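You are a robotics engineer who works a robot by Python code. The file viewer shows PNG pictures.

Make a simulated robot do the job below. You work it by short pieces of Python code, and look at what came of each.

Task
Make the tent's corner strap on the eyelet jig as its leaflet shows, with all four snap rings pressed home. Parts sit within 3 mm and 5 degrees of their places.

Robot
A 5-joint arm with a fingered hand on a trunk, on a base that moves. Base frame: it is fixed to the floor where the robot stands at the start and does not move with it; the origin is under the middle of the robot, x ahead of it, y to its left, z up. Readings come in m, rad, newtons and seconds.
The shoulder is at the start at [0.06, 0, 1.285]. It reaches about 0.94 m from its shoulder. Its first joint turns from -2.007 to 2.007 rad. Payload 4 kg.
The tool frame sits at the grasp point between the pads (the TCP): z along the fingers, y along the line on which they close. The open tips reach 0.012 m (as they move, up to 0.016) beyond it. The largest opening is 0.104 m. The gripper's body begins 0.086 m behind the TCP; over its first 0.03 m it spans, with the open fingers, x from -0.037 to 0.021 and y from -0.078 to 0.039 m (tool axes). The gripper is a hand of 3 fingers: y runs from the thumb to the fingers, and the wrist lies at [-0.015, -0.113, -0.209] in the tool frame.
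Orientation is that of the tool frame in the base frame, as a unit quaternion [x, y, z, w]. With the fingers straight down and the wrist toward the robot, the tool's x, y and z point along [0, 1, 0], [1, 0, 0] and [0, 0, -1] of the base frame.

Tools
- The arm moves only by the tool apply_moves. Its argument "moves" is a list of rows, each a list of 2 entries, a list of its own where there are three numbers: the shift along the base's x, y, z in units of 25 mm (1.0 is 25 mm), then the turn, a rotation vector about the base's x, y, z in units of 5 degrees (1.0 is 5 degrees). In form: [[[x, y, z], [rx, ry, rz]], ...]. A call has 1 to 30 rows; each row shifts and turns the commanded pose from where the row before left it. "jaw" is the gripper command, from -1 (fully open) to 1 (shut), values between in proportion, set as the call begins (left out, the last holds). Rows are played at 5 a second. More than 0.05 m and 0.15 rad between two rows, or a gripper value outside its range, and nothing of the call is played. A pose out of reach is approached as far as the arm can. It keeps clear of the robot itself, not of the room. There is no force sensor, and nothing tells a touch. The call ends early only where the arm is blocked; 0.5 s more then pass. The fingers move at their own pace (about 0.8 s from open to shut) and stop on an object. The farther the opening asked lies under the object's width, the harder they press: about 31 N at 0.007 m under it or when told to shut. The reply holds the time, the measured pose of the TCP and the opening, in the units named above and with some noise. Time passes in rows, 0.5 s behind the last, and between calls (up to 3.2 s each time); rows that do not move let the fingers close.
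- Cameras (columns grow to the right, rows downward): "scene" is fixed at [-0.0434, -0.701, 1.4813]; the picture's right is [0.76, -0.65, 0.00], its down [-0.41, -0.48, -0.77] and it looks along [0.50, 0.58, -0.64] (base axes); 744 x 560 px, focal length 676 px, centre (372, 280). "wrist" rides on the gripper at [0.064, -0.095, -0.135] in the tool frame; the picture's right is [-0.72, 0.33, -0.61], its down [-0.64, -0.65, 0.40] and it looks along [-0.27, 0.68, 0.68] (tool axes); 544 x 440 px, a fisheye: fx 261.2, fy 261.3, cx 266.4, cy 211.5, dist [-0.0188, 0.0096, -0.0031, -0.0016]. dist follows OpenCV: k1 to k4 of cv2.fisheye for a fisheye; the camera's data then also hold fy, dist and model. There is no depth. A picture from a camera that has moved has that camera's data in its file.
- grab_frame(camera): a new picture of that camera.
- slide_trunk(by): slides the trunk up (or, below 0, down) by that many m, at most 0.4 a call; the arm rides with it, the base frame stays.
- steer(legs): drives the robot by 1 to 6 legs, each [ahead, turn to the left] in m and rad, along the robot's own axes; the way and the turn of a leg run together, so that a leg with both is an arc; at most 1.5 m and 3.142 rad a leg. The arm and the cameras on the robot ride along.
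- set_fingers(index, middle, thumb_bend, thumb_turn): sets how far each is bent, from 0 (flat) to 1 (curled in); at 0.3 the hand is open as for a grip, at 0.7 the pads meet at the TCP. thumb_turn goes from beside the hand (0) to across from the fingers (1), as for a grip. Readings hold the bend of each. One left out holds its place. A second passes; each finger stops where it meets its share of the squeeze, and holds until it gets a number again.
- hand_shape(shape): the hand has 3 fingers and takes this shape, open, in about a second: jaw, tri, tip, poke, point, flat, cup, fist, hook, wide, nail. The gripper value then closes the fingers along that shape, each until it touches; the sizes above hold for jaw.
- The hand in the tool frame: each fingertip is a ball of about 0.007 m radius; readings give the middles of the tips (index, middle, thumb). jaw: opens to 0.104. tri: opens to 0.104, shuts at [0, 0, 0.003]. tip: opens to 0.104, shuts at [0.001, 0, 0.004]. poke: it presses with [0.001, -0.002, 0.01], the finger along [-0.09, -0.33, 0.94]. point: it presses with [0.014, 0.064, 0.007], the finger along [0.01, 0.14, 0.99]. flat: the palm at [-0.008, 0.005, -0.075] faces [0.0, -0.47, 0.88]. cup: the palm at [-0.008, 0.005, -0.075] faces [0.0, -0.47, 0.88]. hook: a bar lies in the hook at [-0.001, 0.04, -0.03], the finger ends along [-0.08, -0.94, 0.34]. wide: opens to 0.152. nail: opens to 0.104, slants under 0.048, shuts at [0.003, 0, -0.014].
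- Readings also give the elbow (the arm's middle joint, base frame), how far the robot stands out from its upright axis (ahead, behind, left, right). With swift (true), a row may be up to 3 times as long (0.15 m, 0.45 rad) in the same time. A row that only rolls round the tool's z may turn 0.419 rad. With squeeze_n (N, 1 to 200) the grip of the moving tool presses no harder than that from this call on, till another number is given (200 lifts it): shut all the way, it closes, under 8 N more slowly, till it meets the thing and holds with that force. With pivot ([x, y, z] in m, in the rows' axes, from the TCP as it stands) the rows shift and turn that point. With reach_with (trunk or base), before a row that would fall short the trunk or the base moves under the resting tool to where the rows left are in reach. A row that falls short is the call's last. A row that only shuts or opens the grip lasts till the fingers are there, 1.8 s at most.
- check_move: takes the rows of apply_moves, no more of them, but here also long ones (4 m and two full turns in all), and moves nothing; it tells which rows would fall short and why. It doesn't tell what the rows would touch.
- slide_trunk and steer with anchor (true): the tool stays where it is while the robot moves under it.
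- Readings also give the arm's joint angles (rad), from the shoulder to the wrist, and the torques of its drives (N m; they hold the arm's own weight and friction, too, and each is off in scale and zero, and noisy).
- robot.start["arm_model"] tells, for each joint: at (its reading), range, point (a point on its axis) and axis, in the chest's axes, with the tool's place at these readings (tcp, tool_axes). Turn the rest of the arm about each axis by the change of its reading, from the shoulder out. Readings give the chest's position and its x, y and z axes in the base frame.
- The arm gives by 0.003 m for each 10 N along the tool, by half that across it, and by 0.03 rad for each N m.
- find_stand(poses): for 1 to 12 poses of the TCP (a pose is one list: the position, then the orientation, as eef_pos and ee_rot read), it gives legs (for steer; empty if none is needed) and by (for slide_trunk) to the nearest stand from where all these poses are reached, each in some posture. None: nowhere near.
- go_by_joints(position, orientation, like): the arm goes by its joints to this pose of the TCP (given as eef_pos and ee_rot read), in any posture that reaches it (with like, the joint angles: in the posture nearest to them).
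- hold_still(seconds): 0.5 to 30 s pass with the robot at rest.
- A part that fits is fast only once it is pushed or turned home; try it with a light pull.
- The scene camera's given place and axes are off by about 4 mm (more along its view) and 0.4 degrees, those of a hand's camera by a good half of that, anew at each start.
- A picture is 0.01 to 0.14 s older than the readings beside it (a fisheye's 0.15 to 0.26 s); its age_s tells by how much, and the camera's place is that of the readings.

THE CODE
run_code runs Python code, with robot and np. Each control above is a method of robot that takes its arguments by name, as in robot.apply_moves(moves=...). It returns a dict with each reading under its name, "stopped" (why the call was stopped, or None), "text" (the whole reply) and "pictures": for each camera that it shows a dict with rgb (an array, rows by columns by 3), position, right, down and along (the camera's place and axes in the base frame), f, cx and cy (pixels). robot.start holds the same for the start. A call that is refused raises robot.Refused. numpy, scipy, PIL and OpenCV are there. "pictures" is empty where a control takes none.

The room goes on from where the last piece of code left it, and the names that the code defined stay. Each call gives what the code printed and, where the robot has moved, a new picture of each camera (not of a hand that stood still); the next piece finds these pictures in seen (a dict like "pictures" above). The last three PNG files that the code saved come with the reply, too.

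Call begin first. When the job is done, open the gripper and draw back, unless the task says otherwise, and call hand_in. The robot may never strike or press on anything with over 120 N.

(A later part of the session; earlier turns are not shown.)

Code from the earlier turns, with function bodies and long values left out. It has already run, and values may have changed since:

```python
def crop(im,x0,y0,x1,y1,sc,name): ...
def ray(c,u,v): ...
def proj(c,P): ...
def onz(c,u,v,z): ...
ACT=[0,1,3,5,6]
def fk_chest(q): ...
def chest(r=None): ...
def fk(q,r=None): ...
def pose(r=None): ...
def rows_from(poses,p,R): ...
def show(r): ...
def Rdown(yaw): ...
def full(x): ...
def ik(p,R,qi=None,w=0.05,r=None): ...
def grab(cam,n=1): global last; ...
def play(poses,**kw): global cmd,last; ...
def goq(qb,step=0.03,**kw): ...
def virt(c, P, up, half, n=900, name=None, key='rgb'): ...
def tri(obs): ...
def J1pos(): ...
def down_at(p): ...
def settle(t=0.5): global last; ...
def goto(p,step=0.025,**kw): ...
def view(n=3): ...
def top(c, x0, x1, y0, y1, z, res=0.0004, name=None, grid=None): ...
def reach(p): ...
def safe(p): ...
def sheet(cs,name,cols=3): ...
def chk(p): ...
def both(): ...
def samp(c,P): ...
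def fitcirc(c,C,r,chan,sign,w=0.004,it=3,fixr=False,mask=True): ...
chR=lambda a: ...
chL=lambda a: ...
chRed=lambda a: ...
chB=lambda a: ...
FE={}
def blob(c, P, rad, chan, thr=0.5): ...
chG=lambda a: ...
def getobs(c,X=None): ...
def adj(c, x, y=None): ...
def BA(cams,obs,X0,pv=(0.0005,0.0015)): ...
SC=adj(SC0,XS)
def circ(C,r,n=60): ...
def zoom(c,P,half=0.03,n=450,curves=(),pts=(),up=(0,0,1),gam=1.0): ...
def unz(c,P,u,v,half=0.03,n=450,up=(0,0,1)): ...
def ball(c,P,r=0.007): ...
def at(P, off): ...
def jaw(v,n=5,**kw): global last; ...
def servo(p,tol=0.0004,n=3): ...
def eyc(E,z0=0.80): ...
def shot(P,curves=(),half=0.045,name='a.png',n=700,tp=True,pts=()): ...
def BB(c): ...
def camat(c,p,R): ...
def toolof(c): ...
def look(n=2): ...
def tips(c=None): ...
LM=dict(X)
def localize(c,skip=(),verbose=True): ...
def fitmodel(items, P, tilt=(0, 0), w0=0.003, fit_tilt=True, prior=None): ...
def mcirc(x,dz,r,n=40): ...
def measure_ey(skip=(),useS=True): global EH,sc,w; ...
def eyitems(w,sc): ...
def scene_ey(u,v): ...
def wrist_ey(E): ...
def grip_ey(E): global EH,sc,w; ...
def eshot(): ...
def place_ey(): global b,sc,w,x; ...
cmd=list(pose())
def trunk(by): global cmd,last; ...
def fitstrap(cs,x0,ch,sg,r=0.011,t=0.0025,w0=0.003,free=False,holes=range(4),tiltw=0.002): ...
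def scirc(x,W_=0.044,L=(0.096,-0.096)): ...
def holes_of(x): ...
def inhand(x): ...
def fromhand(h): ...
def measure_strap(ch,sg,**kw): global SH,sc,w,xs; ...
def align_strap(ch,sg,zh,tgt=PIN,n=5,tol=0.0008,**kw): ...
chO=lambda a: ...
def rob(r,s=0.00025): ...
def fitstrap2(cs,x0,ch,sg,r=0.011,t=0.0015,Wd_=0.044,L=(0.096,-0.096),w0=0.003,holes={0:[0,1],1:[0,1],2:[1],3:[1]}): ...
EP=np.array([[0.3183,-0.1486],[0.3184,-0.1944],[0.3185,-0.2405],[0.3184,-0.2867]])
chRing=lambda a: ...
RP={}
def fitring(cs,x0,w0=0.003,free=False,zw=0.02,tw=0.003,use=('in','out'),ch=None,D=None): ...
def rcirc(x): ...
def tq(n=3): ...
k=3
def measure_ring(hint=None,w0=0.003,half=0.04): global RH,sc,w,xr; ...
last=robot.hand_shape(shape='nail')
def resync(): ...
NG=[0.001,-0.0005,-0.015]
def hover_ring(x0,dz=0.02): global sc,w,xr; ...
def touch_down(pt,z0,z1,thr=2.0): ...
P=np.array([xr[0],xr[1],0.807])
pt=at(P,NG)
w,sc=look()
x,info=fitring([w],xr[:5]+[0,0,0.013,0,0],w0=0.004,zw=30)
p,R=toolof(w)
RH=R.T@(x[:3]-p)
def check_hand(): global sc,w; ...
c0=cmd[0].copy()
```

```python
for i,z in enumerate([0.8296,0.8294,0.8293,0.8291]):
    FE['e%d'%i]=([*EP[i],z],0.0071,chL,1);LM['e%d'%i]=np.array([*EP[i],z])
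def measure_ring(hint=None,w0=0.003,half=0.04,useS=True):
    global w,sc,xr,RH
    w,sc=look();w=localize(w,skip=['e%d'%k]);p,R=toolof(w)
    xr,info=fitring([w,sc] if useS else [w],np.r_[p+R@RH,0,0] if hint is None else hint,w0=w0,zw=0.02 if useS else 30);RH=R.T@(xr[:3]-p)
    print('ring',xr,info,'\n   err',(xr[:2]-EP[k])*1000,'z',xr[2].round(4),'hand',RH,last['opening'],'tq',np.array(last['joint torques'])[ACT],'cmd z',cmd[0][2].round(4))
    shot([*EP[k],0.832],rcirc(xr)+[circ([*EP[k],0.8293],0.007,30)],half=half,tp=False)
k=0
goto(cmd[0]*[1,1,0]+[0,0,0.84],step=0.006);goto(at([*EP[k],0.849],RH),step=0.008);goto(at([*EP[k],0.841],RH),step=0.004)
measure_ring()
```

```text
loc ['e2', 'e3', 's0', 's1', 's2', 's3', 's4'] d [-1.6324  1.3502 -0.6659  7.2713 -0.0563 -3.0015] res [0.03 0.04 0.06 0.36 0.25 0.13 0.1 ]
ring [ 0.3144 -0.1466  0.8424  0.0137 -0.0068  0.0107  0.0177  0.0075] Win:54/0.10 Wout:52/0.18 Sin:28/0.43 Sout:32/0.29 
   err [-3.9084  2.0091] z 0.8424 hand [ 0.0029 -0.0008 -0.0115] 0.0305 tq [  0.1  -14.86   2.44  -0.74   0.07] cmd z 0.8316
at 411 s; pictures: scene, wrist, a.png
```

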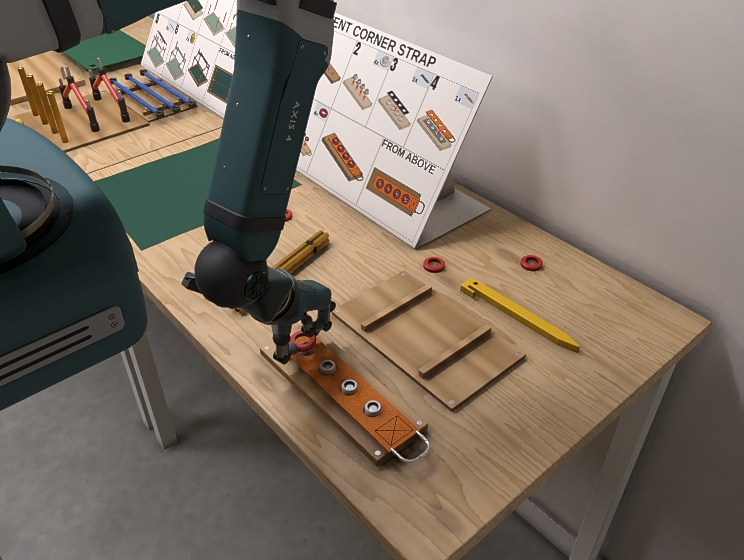

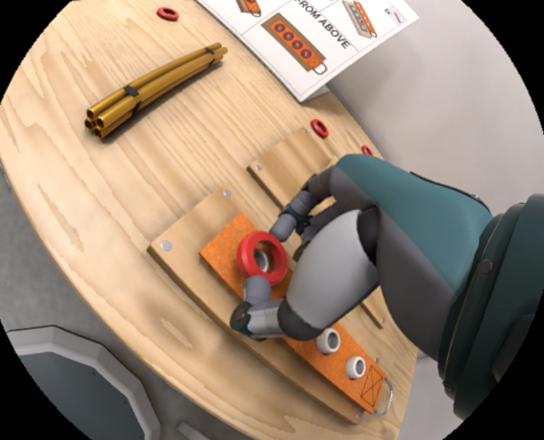

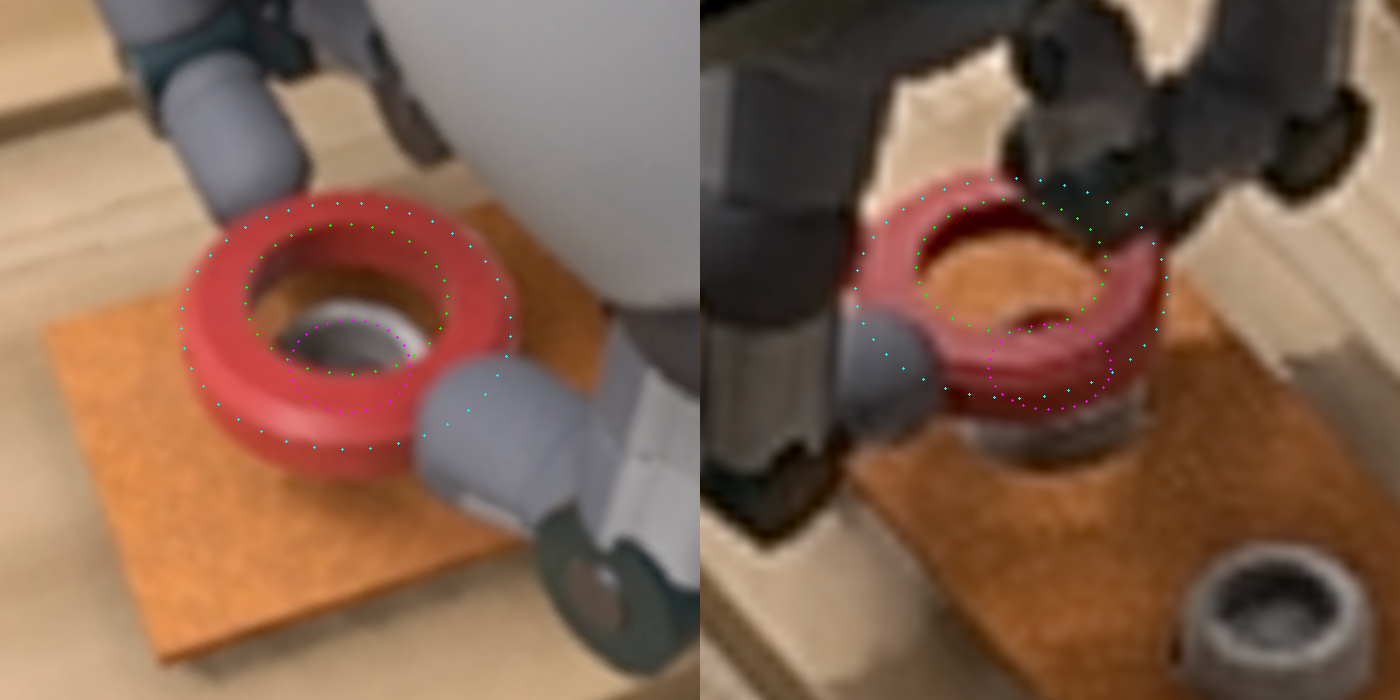

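```python
def align_ring(zh=0.8355,n=4,tol=0.0005):
    for i in range(n):
        e=EP[k]-xr[:2];goto(cmd[0]+[*(0.9*e),zh-xr[2]],step=0.003);measure_ring()
        if np.linalg.norm(EP[k]-xr[:2])<tol: return True
align_ring()
```

```text
loc ['e2', 'e3', 's0', 's1', 's2', 's3', 's4'] d [-1.2239  1.3635 -0.8556  3.326   0.1536  1.5121] res [0.08 0.05 0.09 0.34 0.25 0.16 0.02]
ring [ 0.319  -0.1486  0.8344  0.0391 -0.0284  0.0108  0.0178  0.0075] Win:59/0.15 Wout:48/0.21 Sin:37/0.67 Sout:32/0.48 
   err [0.731  0.0111] z 0.8344 hand [ 0.0026 -0.0002 -0.0106] 0.0305 tq [ -0.19 -15.05   2.02  -0.77   0.09] cmd z 0.8247
loc ['e2', 'e3', 's0', 's1', 's2', 's3', 's4'] d [-1.4834  1.5143 -0.3487  3.9513 -0.3502  1.7431] res [0.06 0.03 0.08 0.33 0.24 0.14 0.07]
ring [ 0.3178 -0.1483  0.8363  0.0375 -0.0282  0.0107  0.0178  0.0075] Win:57/0.13 Wout:50/0.26 Sin:39/1.05 Sout:39/0.62 
   err [-0.4881  0.2539] z 0.8363 hand [ 0.0027 -0.0004 -0.0109] 0.0305 tq [  0.01 -14.88   2.09  -0.73   0.06] cmd z 0.8257
loc ['e2', 'e3', 's0', 's1', 's2', 's3', 's4'] d [-1.9103  1.905  -0.7153  3.8616 -0.7755  2.2827] res [0.03 0.03 0.03 0.36 0.27 0.16 0.13]
ring [ 0.3179 -0.1483  0.8351  0.039  -0.0319  0.0108  0.0178  0.0075] Win:57/0.15 Wout:50/0.22 Sin:40/0.81 Sout:30/0.34 
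   err [-0.4362  0.3497] z 0.8351 hand [ 0.0026 -0.0004 -0.0108] 0.0305 tq [  0.1  -15.04   2.29  -0.75   0.05] cmd z 0.825
loc ['e2', 'e3', 's0', 's1', 's2', 's3', 's4'] d [-1.4735  1.7103 -1.2176  2.939  -0.1697  3.0427] res [0.03 0.11 0.04 0.43 0.25 0.13 0.1 ]
ring [ 0.3188 -0.1487  0.8349  0.0384 -0.0366  0.0107  0.0178  0.0075] Win:58/0.14 Wout:49/0.19 Sin:37/0.80 Sout:30/0.51 
   err [ 0.4899 -0.1327] z 0.8349 hand [ 0.0026 -0.0003 -0.0107] 0.0305 tq [ -0.03 -14.83   2.37  -0.78   0.1 ] cmd z 0.8254
at 416 s; pictures: scene, wrist, a.png
```

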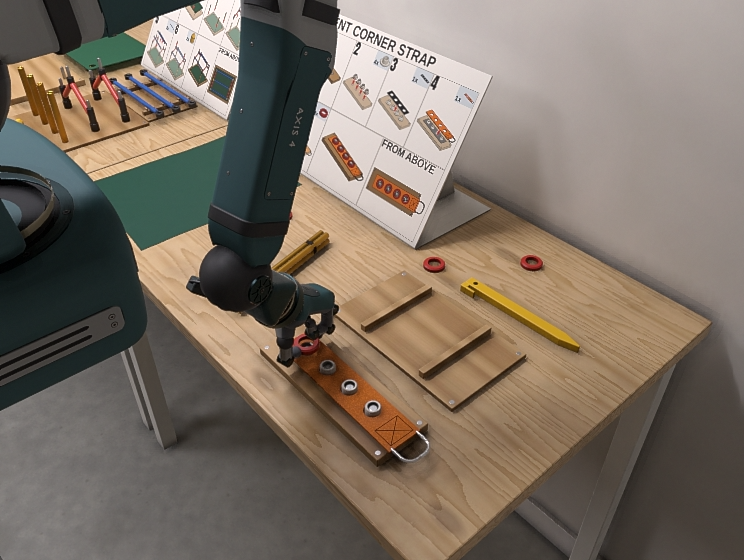

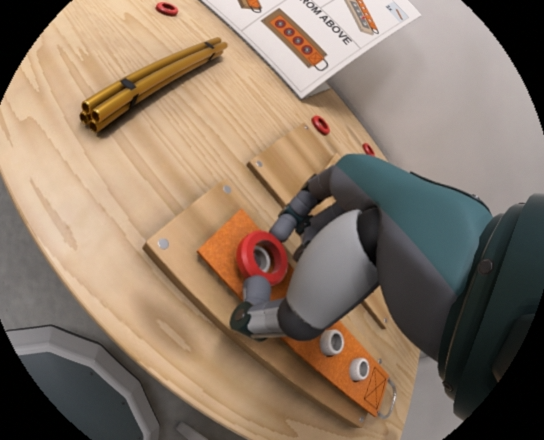

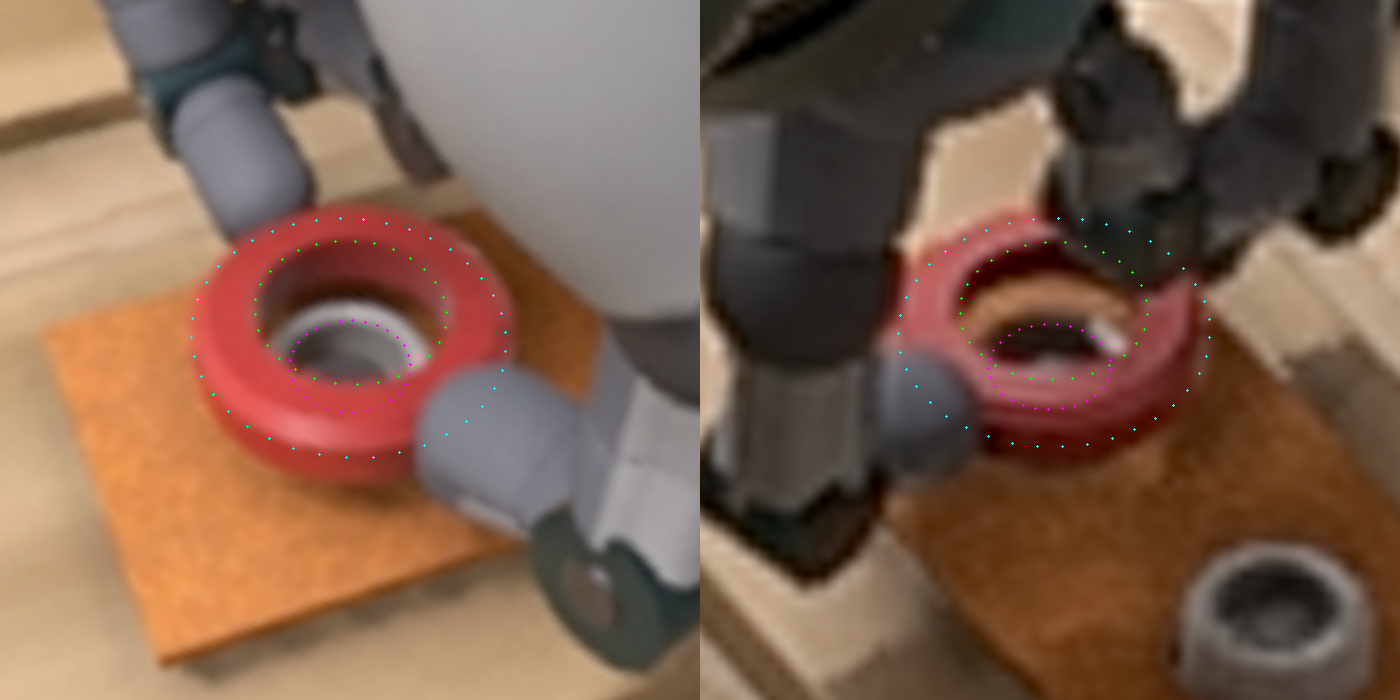

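```python
chRing=lambda a:a[...,0]+1.5*a[...,2]-2.5*a[...,1]
x,info=fitring([w,sc],xr);print(x,info,(x[:2]-EP[k])*1000)
def lower(n,thr=3.0,dz=0.001):
    t0=tq(2)[0];rr=np.linalg.norm(cmd[0][:2]-J1pos()[:2])
    for i in range(n):
        goto(cmd[0]+[0,0,-dz]);t,zz=tq(2);F=(t[1]-t0[1])/rr;print('%.4f F %.1f'%(cmd[0][2],F),t,'%.4f'%zz,last['opening'])
        if F>thr: return True
lower(8);measure_ring()
```

```text
[ 0.318  -0.1486  0.8359 -0.017   0.0013  0.0107  0.0178  0.0075] Win:60/0.12 Wout:52/0.16 Sin:57/0.23 Sout:31/0.33 [-0.2634 -0.04  ]
0.8244 F -0.2 [ -0.11  -14.95    2.19   -0.755   0.095] 0.8239 0.0305
0.8234 F -0.0 [ -0.15  -14.875   2.12   -0.725   0.075] 0.8238 0.0305
0.8224 F -0.2 [  0.    -14.95    1.99   -0.725   0.07 ] 0.8214 0.0305
0.8214 F -0.2 [ -0.02  -14.945   2.175  -0.755   0.055] 0.8222 0.0305
0.8204 F -0.3 [ -0.17  -14.985   2.3    -0.735   0.055] 0.8206 0.0309
0.8194 F -0.1 [ -0.205 -14.895   2.31   -0.75    0.065] 0.8186 0.0309
0.8184 F -0.1 [  0.065 -14.89    2.165  -0.72    0.075] 0.8176 0.0301
0.8174 F -0.5 [  0.05  -15.05    2.16   -0.755   0.085] 0.8166 0.0301
loc ['e2', 'e3', 's0', 's1', 's2', 's3', 's4'] d [-1.2266  1.8304 -1.063   2.8415 -0.3332  2.7508] res [0.01 0.06 0.14 0.46 0.29 0.26 0.07]
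ring [ 0.3186 -0.1486  0.8275 -0.0121 -0.0086  0.0107  0.0179  0.0075] Win:61/0.08 Wout:51/0.11 Sin:57/0.19 Sout:33/0.28 
   err [ 0.2654 -0.0008] z 0.8275 hand [ 0.0027 -0.0008 -0.0111] 0.0301 tq [  0.14 -15.11   2.27  -0.73   0.09] cmd z 0.8174
at 429 s; pictures: scene, wrist, a.png
```

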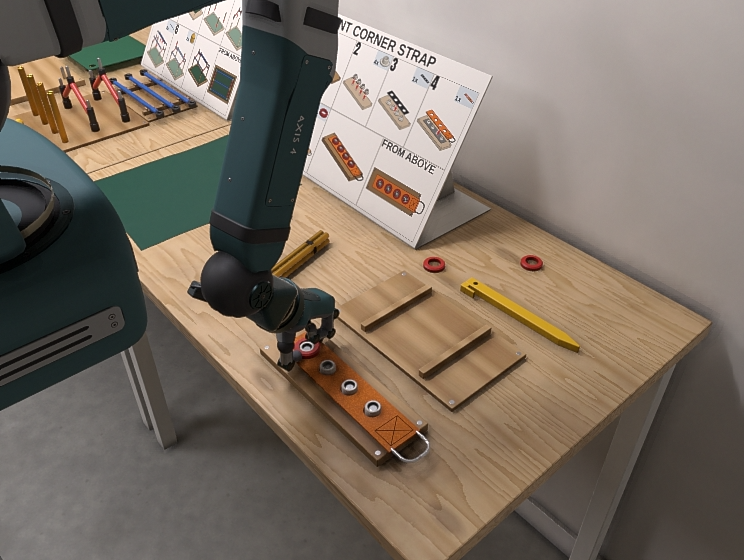

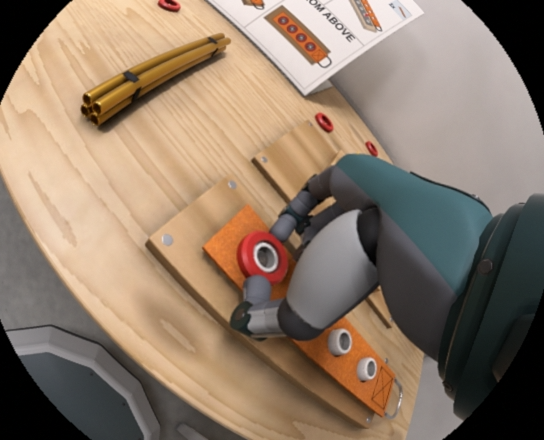

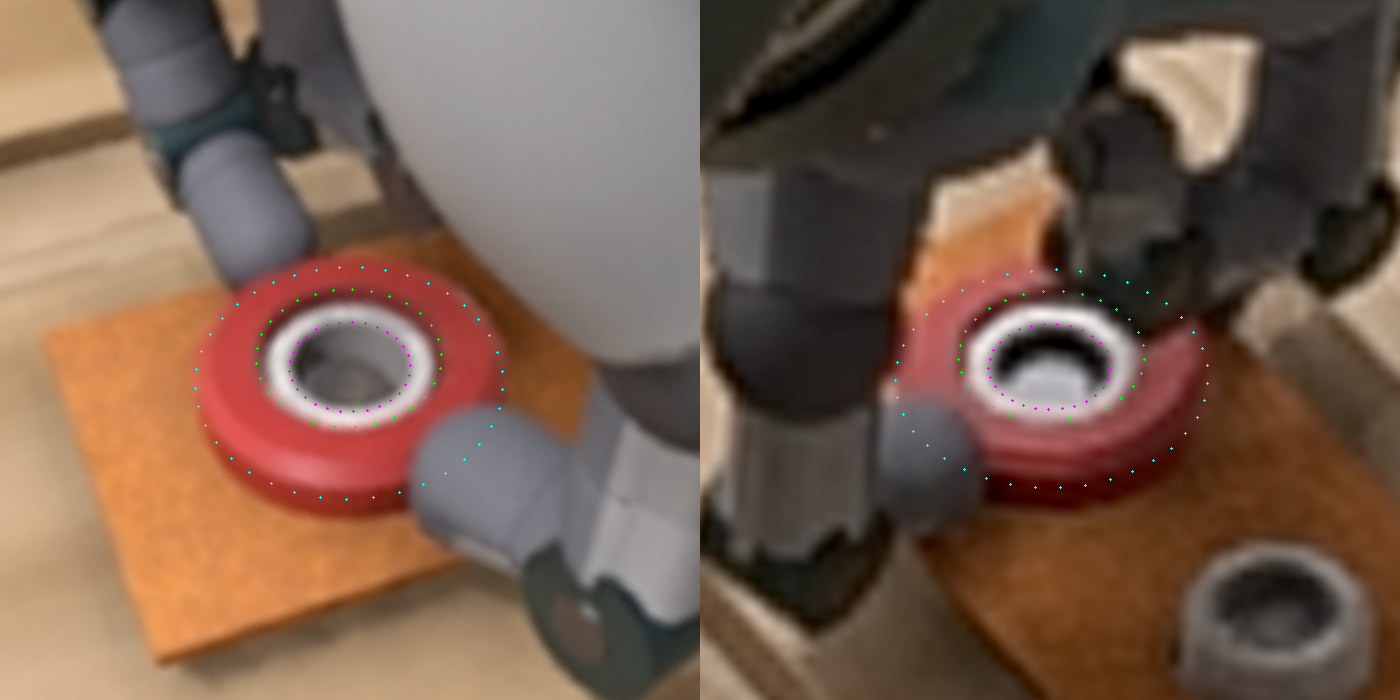

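```python
lower(4,thr=2.5);measure_ring()
```

```text
0.8164 F 0.2 [ -0.05  -14.745   2.215  -0.65    0.07 ] 0.8154 0.0301
0.8154 F 2.0 [ -0.26  -14.155   2.055  -0.465   0.05 ] 0.8153 0.0299
0.8144 F 4.4 [ -0.45  -13.355   1.915  -0.18    0.065] 0.8151 0.0302
loc ['e2', 'e3', 's0', 's1', 's2', 's3', 's4'] d [-1.9079  1.5902  0.6212  3.6755 -0.2812  1.9323] res [0.14 0.05 0.08 0.83 0.33 0.19 0.07]
ring [ 0.318  -0.1489  0.8266 -0.001  -0.0019  0.0107  0.0179  0.0075] Win:72/0.12 Wout:50/0.15 Sin:58/0.17 Sout:35/0.33 
   err [-0.3069 -0.2687] z 0.8266 hand [ 0.0027 -0.0007 -0.0116] 0.0302 tq [ -0.36 -13.33   1.81  -0.18   0.05] cmd z 0.8144
at 435 s; pictures: scene, wrist, a.png
```

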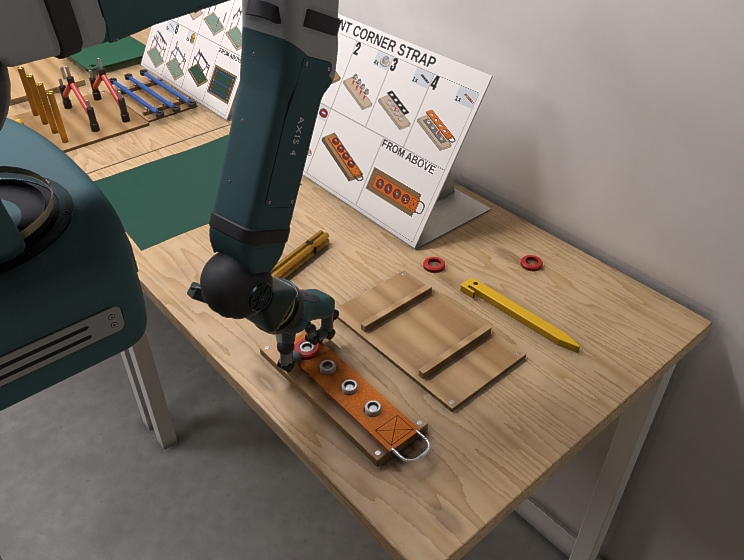

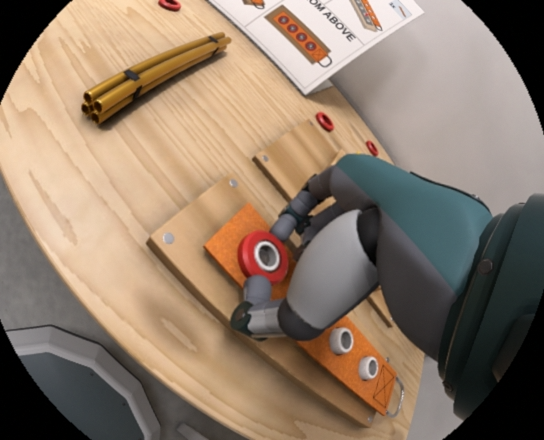

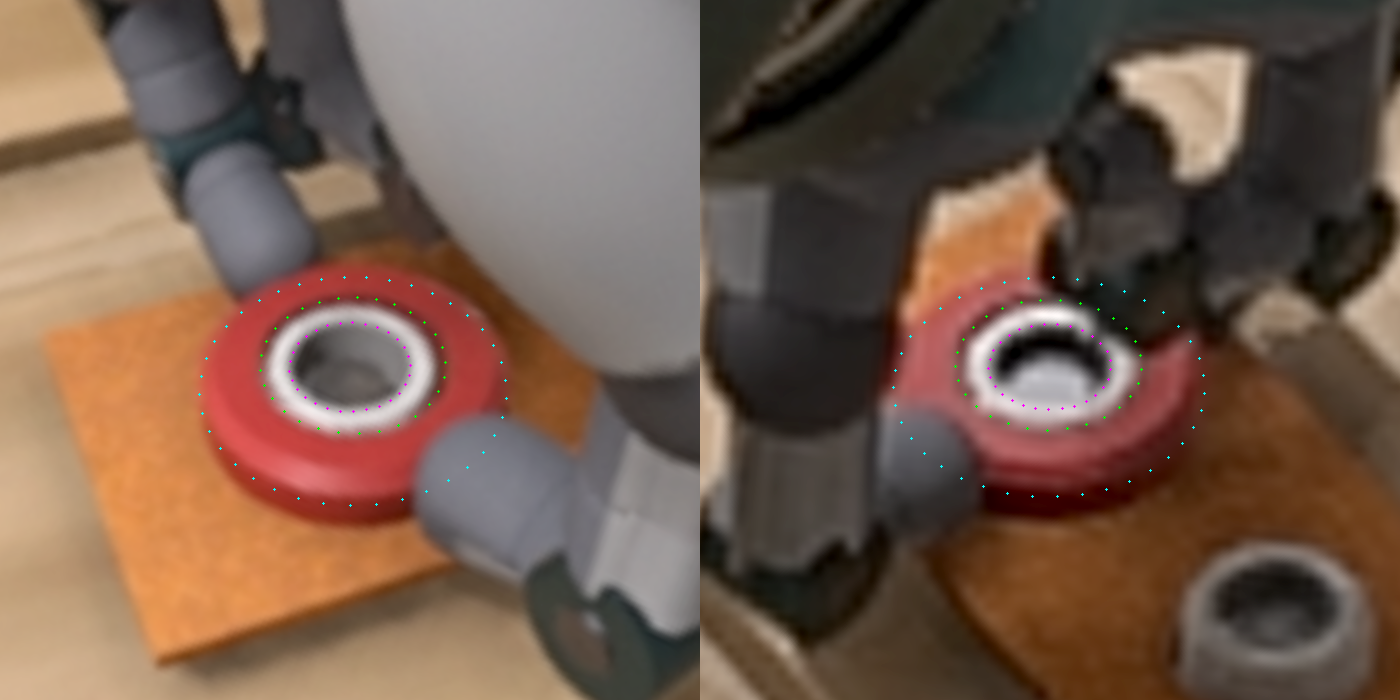

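```python
def release_ring():
    global w,sc
    goto(cmd[0]+[0,0,0.0012]);jaw(0.11,6);goto(cmd[0]+[0,0,0.03],step=0.006)
def survey(ks,p=(0.37,-0.27,0.865),n=4):
    global w,sc
    goto(p);w,sc=look(n);w=localize(w,skip=['e%d'%i for i in range(4)]);out=[];ims=[]
    for i in ks:
        x,info=fitring([w,sc],np.r_[EP[i],0.8265,0,0]);xe,info2=fitmodel(eyitems(w,sc)[:2],[*EP[i],0.8293],w0=0.0015,fit_tilt=False)
        print(i,'ring',x[:5],info,'| barrel',xe[:3],'top-barrel %.2f'%((x[2]+0.00375-xe[2])*1000));out.append(x)
        ims+=[zoom(c,[*EP[i],0.827],0.025,350,gam=0.85) for c in(w,sc)]
    sheet(ims,'a.png',4 if len(ks)>1 else 2);return out
release_ring();survey([0],p=(0.36,-0.22,0.86));
```

```text
loc ['s0', 's2', 's3', 's4'] d [-1.707   1.7957 -1.4936  4.8033 -0.9623 -0.9203] res [0.07 0.13 0.15 0.09]
0 ring [ 0.3189 -0.1479  0.8266  0.0085 -0.0147] Win:72/0.09 Wout:72/0.08 Sin:72/0.25 Sout:59/0.26 | barrel [ 0.3188 -0.1481  0.8292] top-barrel 1.17
at 441 s; pictures: scene, wrist, a.png
```

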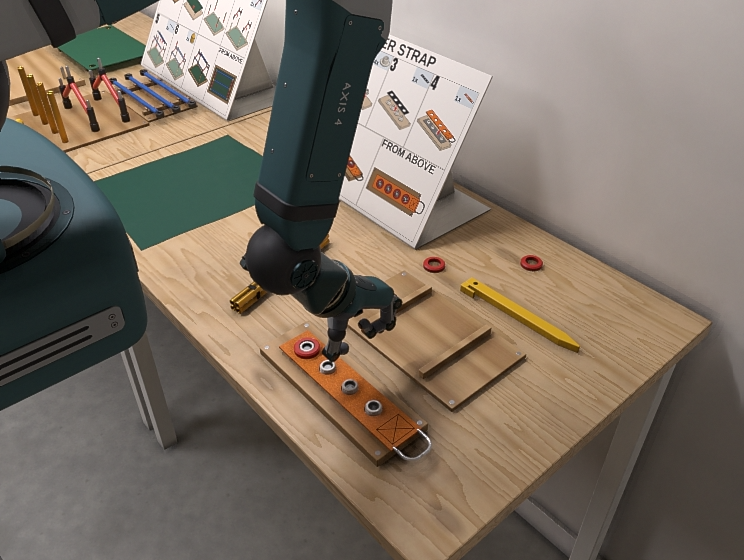

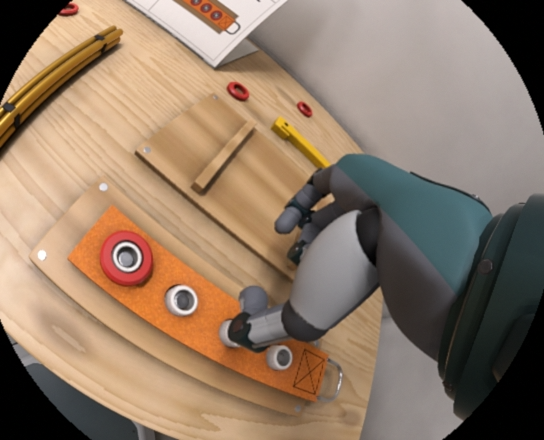

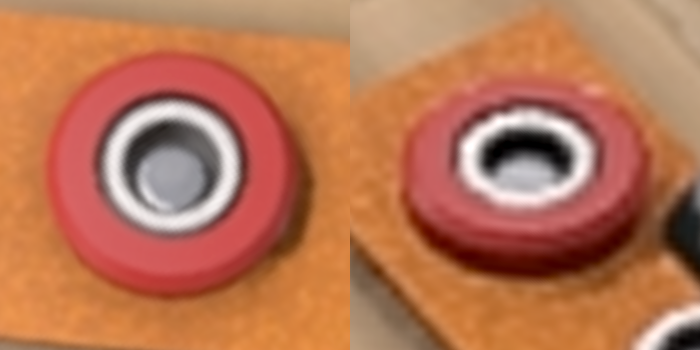

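```python
for kk in('r1',): FE.pop(kk,None)
FE.pop('e0',None);LM.pop('e0',None)
for kk in('r2','r3','r4'):
    x,info=fitring([SC],RP[kk],zw=30,tw=1);RP[kk]=x;print(kk,x,info)
hover_ring(RP['r2'])
```

```text
r2 [0.4988 0.1701 0.8037 0.     0.     0.0104 0.0178 0.0075] Sin:39/0.74 Sout:30/0.53
r3 [ 0.6045 -0.1088  0.8037  0.     -0.      0.0104  0.0176  0.0075] Sin:57/0.31 Sout:62/0.31
r4 [ 0.7296 -0.2097  0.8037  0.     -0.      0.0106  0.0174  0.0075] Sin:46/0.69 Sout:64/0.28
[ 0.5019  0.1713  0.8037  0.     -0.      0.011   0.0179  0.0075] Win:66/0.09 Wout:59/0.16 0.0453 [[0.0014, 0.0305, -0.0139], [-0.0091, -0.0041, -0.0468], [0.0013, -0.0309, -0.014]]
at 448 s; pictures: scene, wrist, a.png
```

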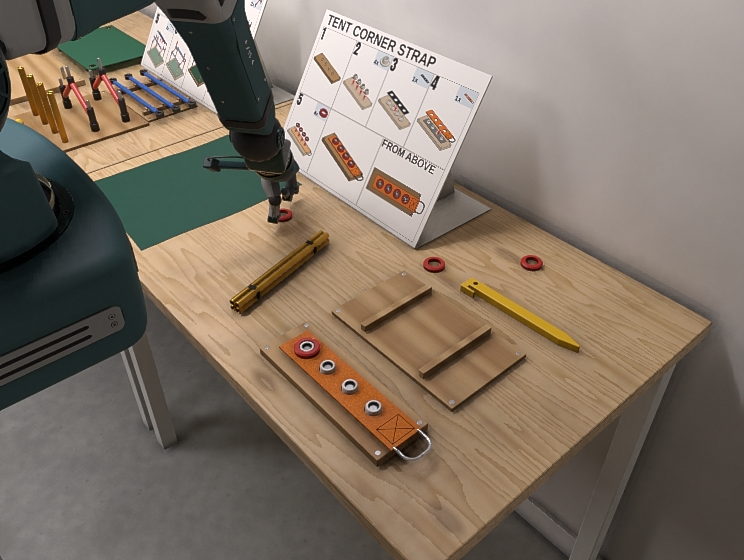

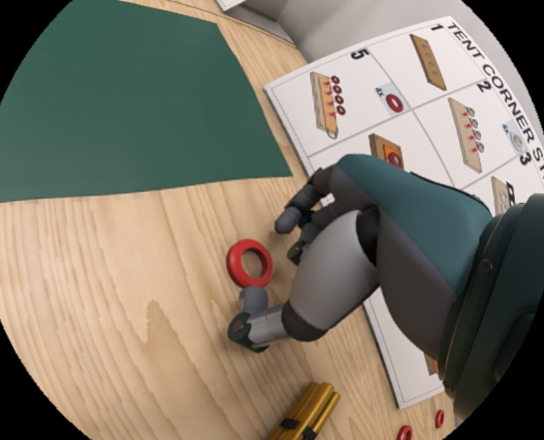

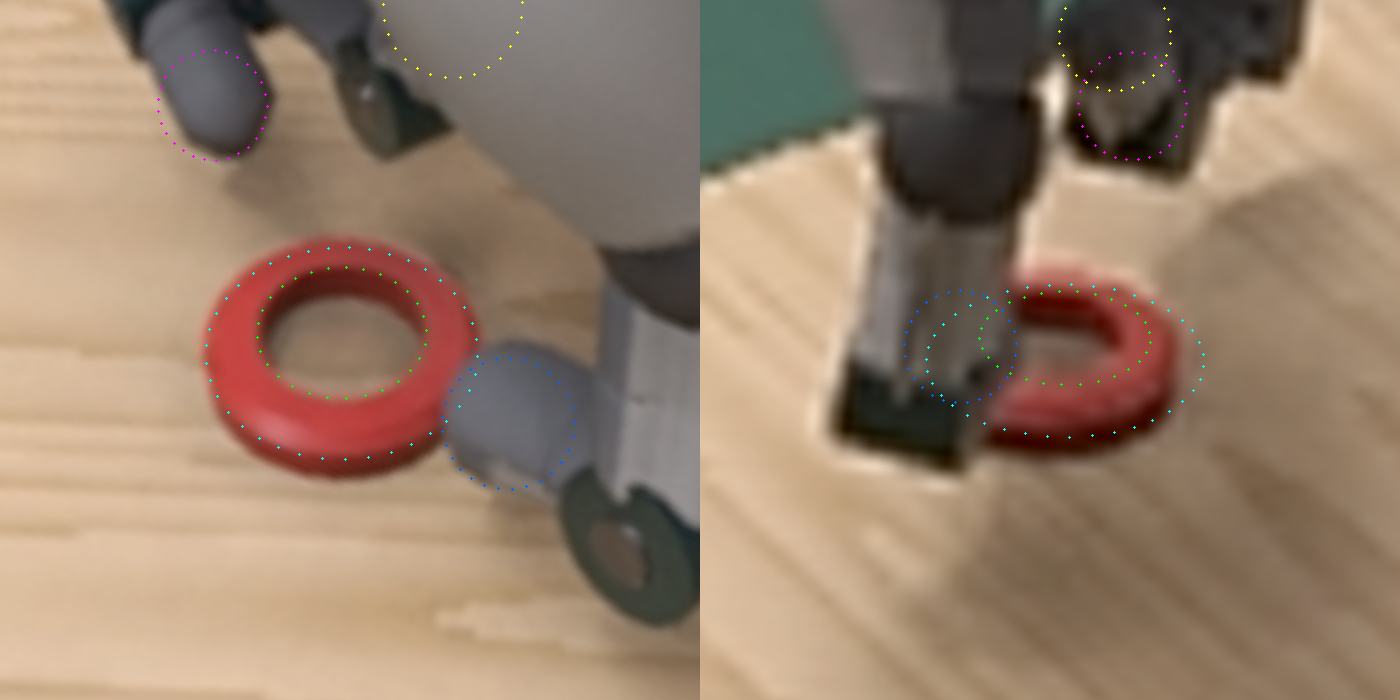

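```python
def pick_ring():
    global w,sc,RH
    P=np.array([xr[0],xr[1],0.807]);pt=at(P,NG)
    zc=touch_down(pt,0.799,0.788)
    if zc is None: print('no touch');return
    w,sc=look();x,info=fitring([w],np.r_[xr[:2],cmd[0][2]+0.0098,0,0],zw=30,tw=1);p,R=toolof(w);h=R.T@(x[:3]-p);print('in tool',h,info)
    if abs(h[0]-0.0015)>0.001 or abs(h[1])>0.002:
        goto(cmd[0]+[0,0,0.003]);goto(cmd[0]+R@[h[0]-0.0015,h[1],0]);settle();goto(cmd[0]+[0,0,-0.003]);w,sc=look()
        x,info=fitring([w],x,zw=30,tw=1);p,R=toolof(w);h=R.T@(x[:3]-p);print('in tool',h,info)
    goto(cmd[0]+[0,0,-0.0007]);jaw(1,8,squeeze_n=5);print(last['opening'],last['fingertips'],last['joint torques'])
    goto(cmd[0]+[0,0,0.014],step=0.005);RH=np.array([0.0025,-0.0005,-0.0111]);check_hand()
    c0=cmd[0].copy()
    for i in range(2):
        goto(c0+[-0.008,-0.005,0.008],step=0.01);goto(c0,step=0.01);settle(1);check_hand()
    shot(P+[0,0,0.012],tp=False)
pick_ring()
```

```text
0.7980 F 0.5 [  0.025 -21.28   -3.875  -0.71    0.07 ] 0.7976
0.7970 F -0.2 [ -0.24  -21.69   -3.965  -0.745   0.075] 0.7965
0.7960 F 0.1 [ -0.145 -21.505  -4.05   -0.74    0.07 ] 0.7945
0.7950 F 0.3 [  0.14  -21.4    -4.025  -0.725   0.065] 0.7947
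0.7940 F 0.2 [ -0.135 -21.485  -4.075  -0.715   0.075] 0.7945
0.7930 F 2.5 [ -0.11  -19.965  -3.31   -0.43    0.06 ] 0.7942
in tool [ 0.0008 -0.0021 -0.0098] Win:54/0.09 Wout:61/0.14
in tool [ 0.0011  0.0001 -0.0098] Win:56/0.07 Wout:59/0.11
0.0303 [[0.002, 0.022, -0.0136], [-0.0097, -0.0035, -0.0556], [0.0021, -0.0251, -0.0154]] [0.02, -19.07, 0.29, -2.58, -0.08, -0.35, 0.02]
hand [  1.6965  -0.0072 -11.1001] [0.0006 0.0148] Win:49/0.07 Wout:49/0.08 0.0302 [0.002, 0.022, -0.0136] [0.0021, -0.0251, -0.0154]
hand [  1.7817   0.0044 -11.1001] [0.0101 0.0087] Win:50/0.08 Wout:49/0.11 0.0301 [0.002, 0.022, -0.0136] [0.0021, -0.0251, -0.0154]
hand [  2.1215  -0.119  -11.1001] [ 0.0211 -0.0016] Win:50/0.06 Wout:49/0.10 0.03 [0.002, 0.022, -0.0136] [0.0022, -0.0241, -0.0152]
at 474 s; pictures: scene, wrist, a.png
```

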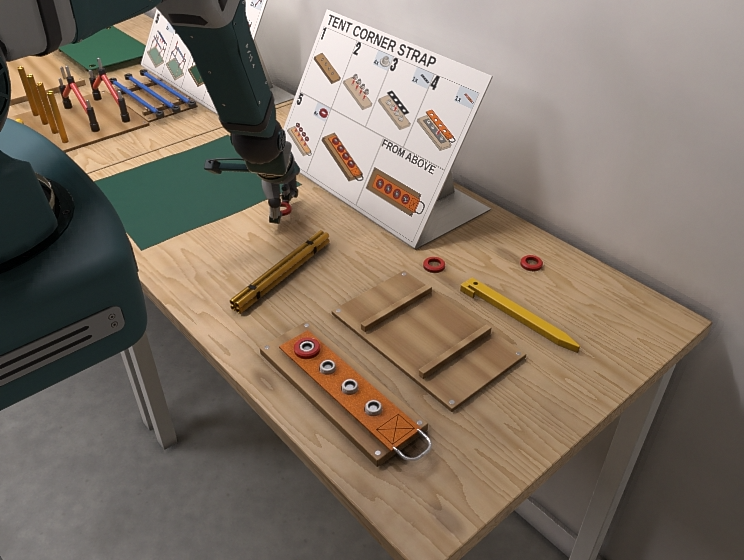

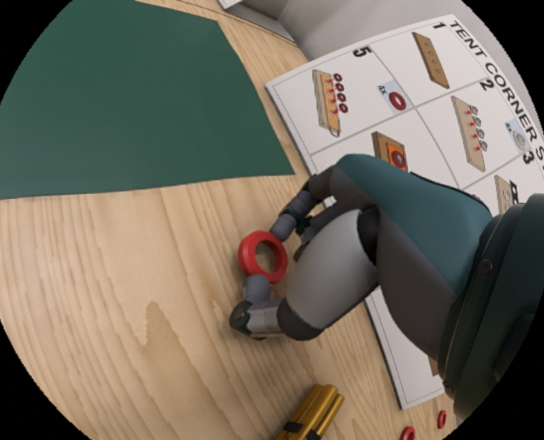

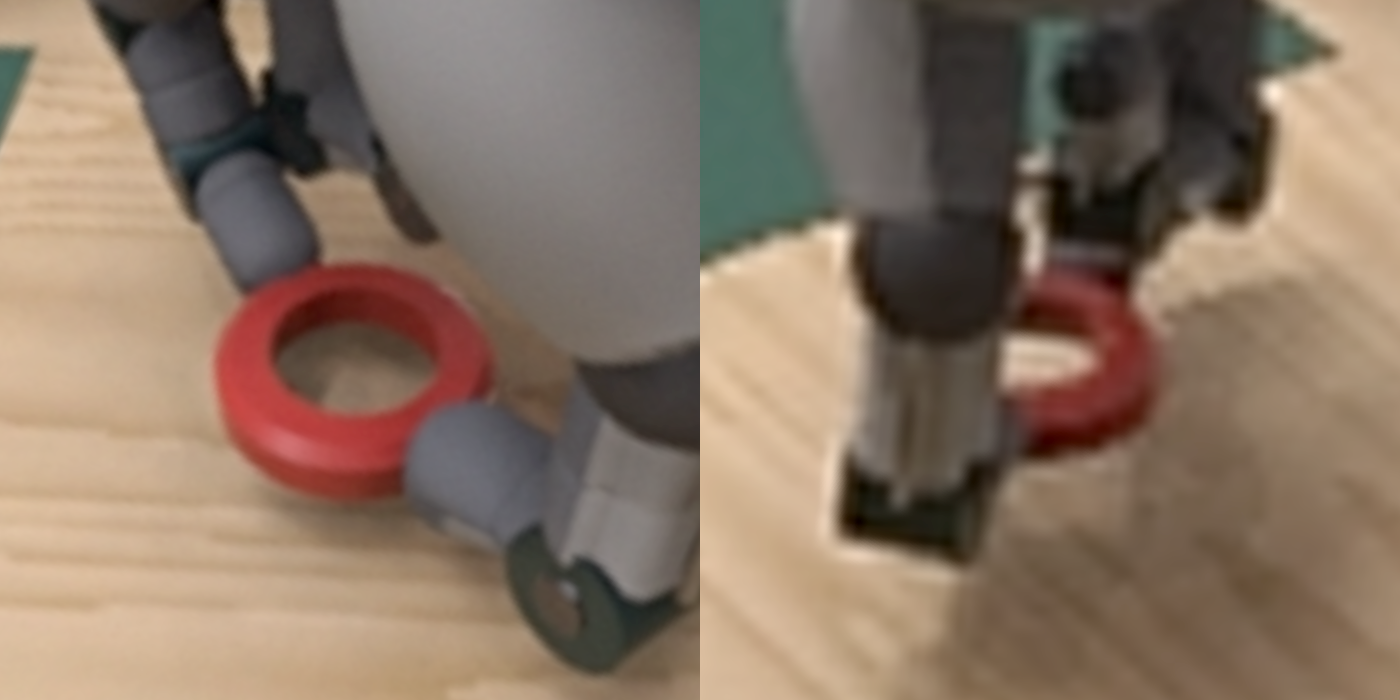

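```python
c0=cmd[0].copy()
for i in range(3):
    goto(c0+[-0.02,-0.012,0.0],step=0.01);goto(c0,step=0.01);settle(1.5);check_hand()
```

```text
hand [  2.1744  -0.1447 -11.1001] [0.0227 0.0039] Win:50/0.07 Wout:48/0.10 0.03 [0.002, 0.022, -0.0136] [0.0022, -0.0241, -0.0152]
hand [  2.1633  -0.1395 -11.1   ] [0.0268 0.002 ] Win:50/0.07 Wout:50/0.11 0.03 [0.002, 0.022, -0.0136] [0.0022, -0.0241, -0.0152]
hand [  2.1719  -0.1859 -11.1001] [0.0207 0.0062] Win:51/0.07 Wout:49/0.12 0.03 [0.002, 0.022, -0.0136] [0.0022, -0.0241, -0.0152]
at 486 s; pictures: scene, wrist
```

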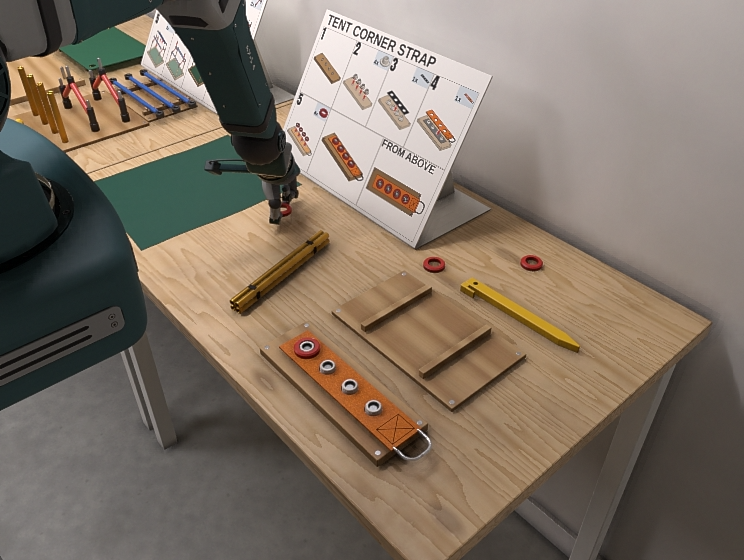

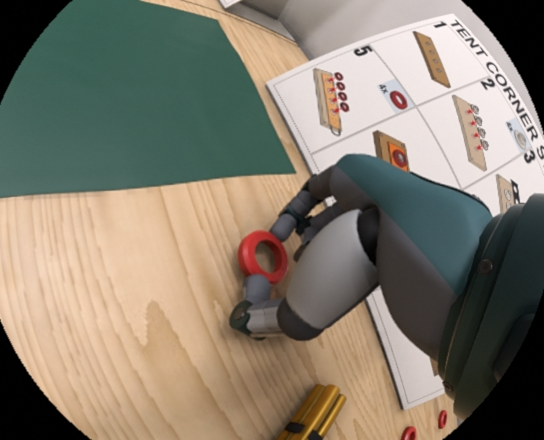

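```python
k=1
goto(cmd[0]*[1,1,0]+[0,0,0.842],step=0.006);goto(at([*EP[k],0.853],RH),step=0.012);goto(at([*EP[k],0.842],RH),step=0.004)
measure_ring()
if last['opening']>0.025: print(align_ring(0.836))
```

```text
loc ['s0', 's2', 's3', 's4'] d [-0.2953 -0.9221 -0.4339  1.4288 -0.9527 -5.6753] res [0.14 0.08 0.24 0.19]
ring [ 0.3181 -0.1953  0.842   0.0239 -0.0066  0.0107  0.0178  0.0075] Win:54/0.10 Wout:49/0.08 Sin:56/0.21 Sout:31/0.60 
   err [-0.2906 -0.8794] z 0.842 hand [ 0.0026 -0.0005 -0.0115] 0.03 tq [  0.04 -14.92   2.46  -0.72   0.08] cmd z 0.8309
loc ['s0', 's2', 's3', 's4'] d [-0.4553 -0.7813 -1.0938  3.3129 -1.0321 -6.0526] res [0.19 0.1  0.15 0.09]
ring [ 0.3181 -0.1944  0.8356  0.0244 -0.0046  0.0107  0.0178  0.0075] Win:58/0.07 Wout:49/0.11 Sin:55/0.19 Sout:36/0.28 
   err [-0.2731  0.0466] z 0.8356 hand [ 0.0026 -0.0006 -0.0117] 0.03 tq [ -0.12 -14.9    2.55  -0.72   0.03] cmd z 0.8249
True
at 500 s; pictures: scene, wrist, a.png
```

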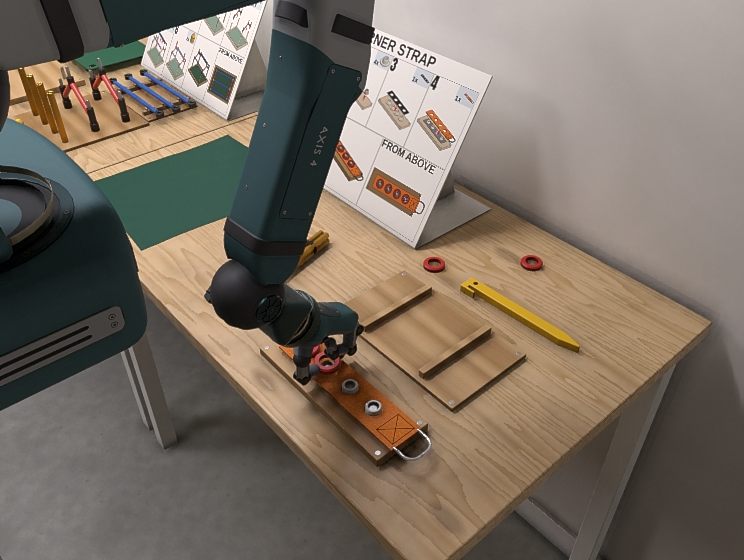

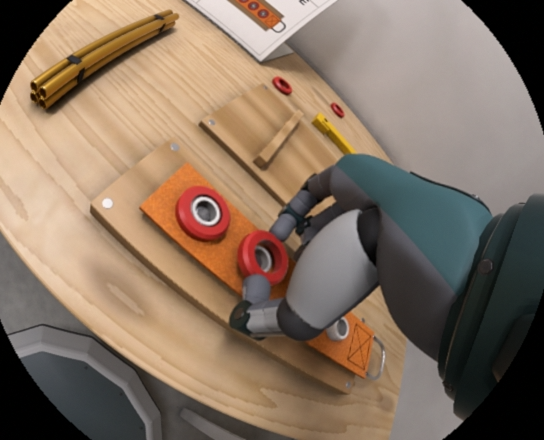

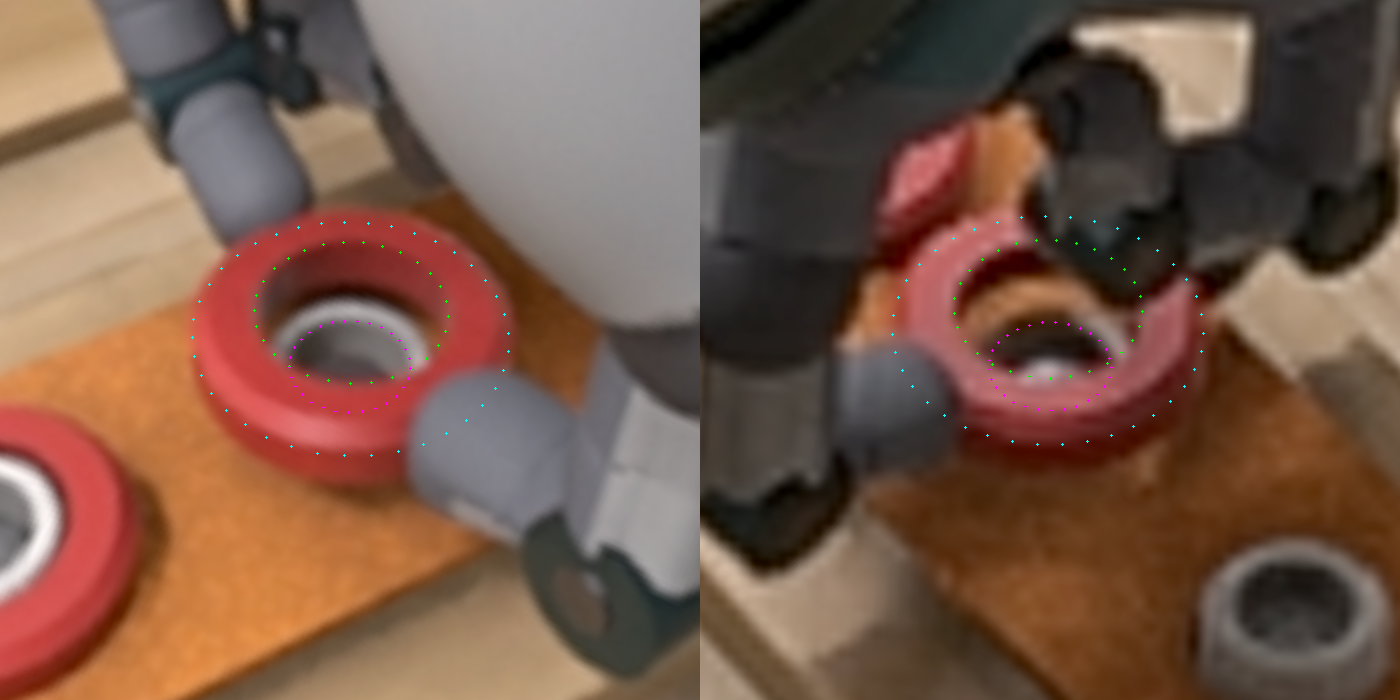

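```python
def seat_ring():
    goto(cmd[0]+[0,0,-0.002]);lower(10,thr=2.5);measure_ring()
    if xr[2]<0.8278:
        release_ring();FE.pop('e%d'%k,None);LM.pop('e%d'%k,None);return True
    print('not down')
goto(cmd[0]+[0.0003,0,0])
if seat_ring(): survey([0,1],p=(0.36,-0.24,0.86))
```

```text
0.8219 F -1.0 [ -0.04  -15.01    2.25   -0.735   0.08 ] 0.8209 0.03
0.8209 F -0.3 [ -0.135 -14.785   2.285  -0.71    0.09 ] 0.8209 0.03
0.8199 F -1.0 [ -0.06  -15.02    2.45   -0.75    0.075] 0.8204 0.03
0.8189 F -0.8 [ -0.19  -14.945   2.57   -0.71    0.105] 0.8175 0.03
0.8179 F 0.9 [ -0.025 -14.4     2.955  -0.46    0.055] 0.8170 0.03
0.8169 F 0.0 [ -0.03  -14.695   2.495  -0.725   0.06 ] 0.8160 0.03
0.8159 F 0.5 [  0.125 -14.535   2.35   -0.525   0.06 ] 0.8157 0.0299
0.8149 F 3.6 [  0.015 -13.51    2.32   -0.415   0.05 ] 0.8155 0.0307
loc ['s0', 's2', 's3', 's4'] d [-1.5205 -0.6533 -0.0332  1.9271 -1.0751 -7.0034] res [0.15 0.06 0.23 0.16]
ring [ 0.3176 -0.1942  0.8264  0.0065 -0.0054  0.0106  0.0179  0.0075] Win:72/0.09 Wout:51/0.20 Sin:54/0.16 Sout:34/0.43 
   err [-0.7921  0.2323] z 0.8264 hand [ 0.0026 -0.0003 -0.0115] 0.0307 tq [ -0.1  -13.7    2.38  -0.4    0.06] cmd z 0.8149
loc ['s0', 's2', 's3', 's4'] d [ 0.2693 -0.6128 -1.6815  0.564  -0.3085 -1.6389] res [0.08 0.07 0.1  0.09]
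0 ring [ 0.3194 -0.1481  0.8268  0.0029 -0.0073] Win:72/0.12 Wout:72/0.11 Sin:72/0.29 Sout:58/0.25 | barrel [ 0.3188 -0.148   0.8291] top-barrel 1.39
1 ring [ 0.3178 -0.1945  0.8268  0.0202 -0.0052] Win:72/0.07 Wout:72/0.04 Sin:63/0.21 Sout:40/0.26 | barrel [ 0.3182 -0.1943  0.829 ] top-barrel 1.55
at 520 s; pictures: scene, wrist, a.png
```

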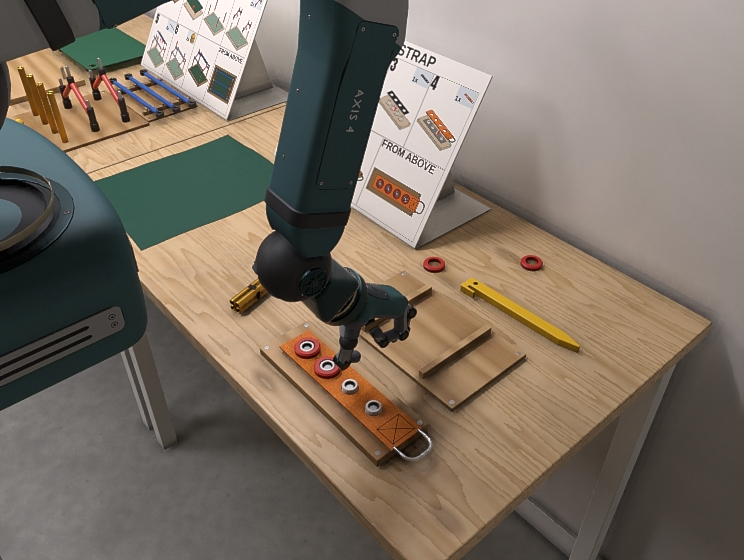

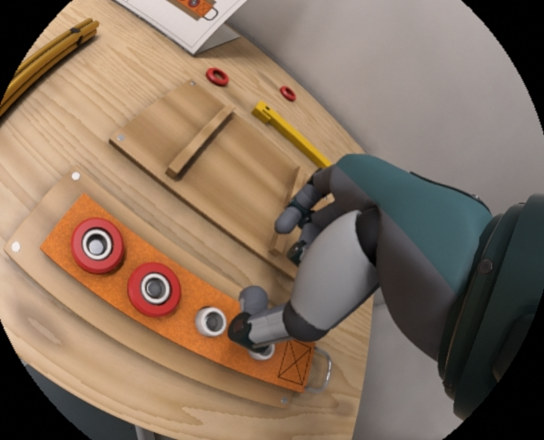

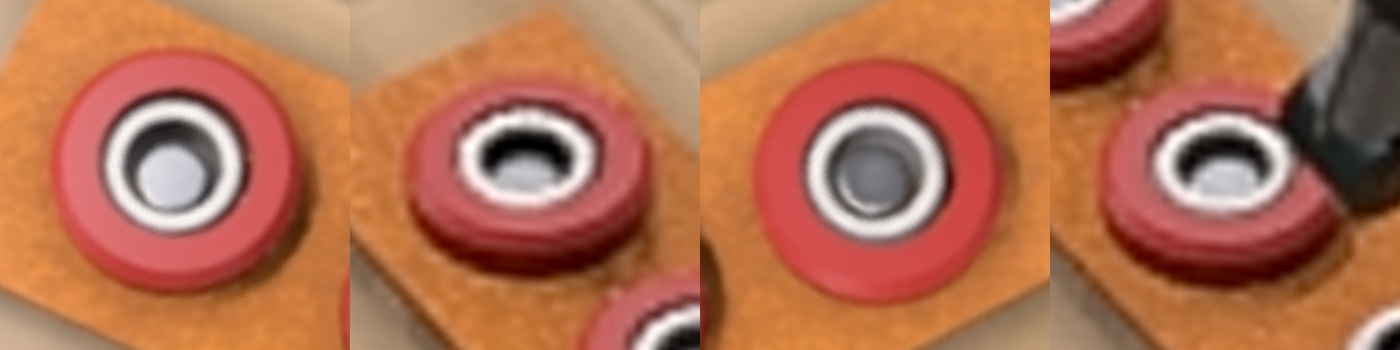

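```python
hover_ring(RP['r3'])
```

```text
[ 0.6052 -0.1091  0.8037 -0.     -0.      0.011   0.0179  0.0075] Win:68/0.11 Wout:50/0.09 0.0465 [[0.001, 0.0297, -0.0137], [-0.0094, -0.0037, -0.0472], [0.0011, -0.0309, -0.0147]]
at 526 s; pictures: scene, wrist, a.png
```

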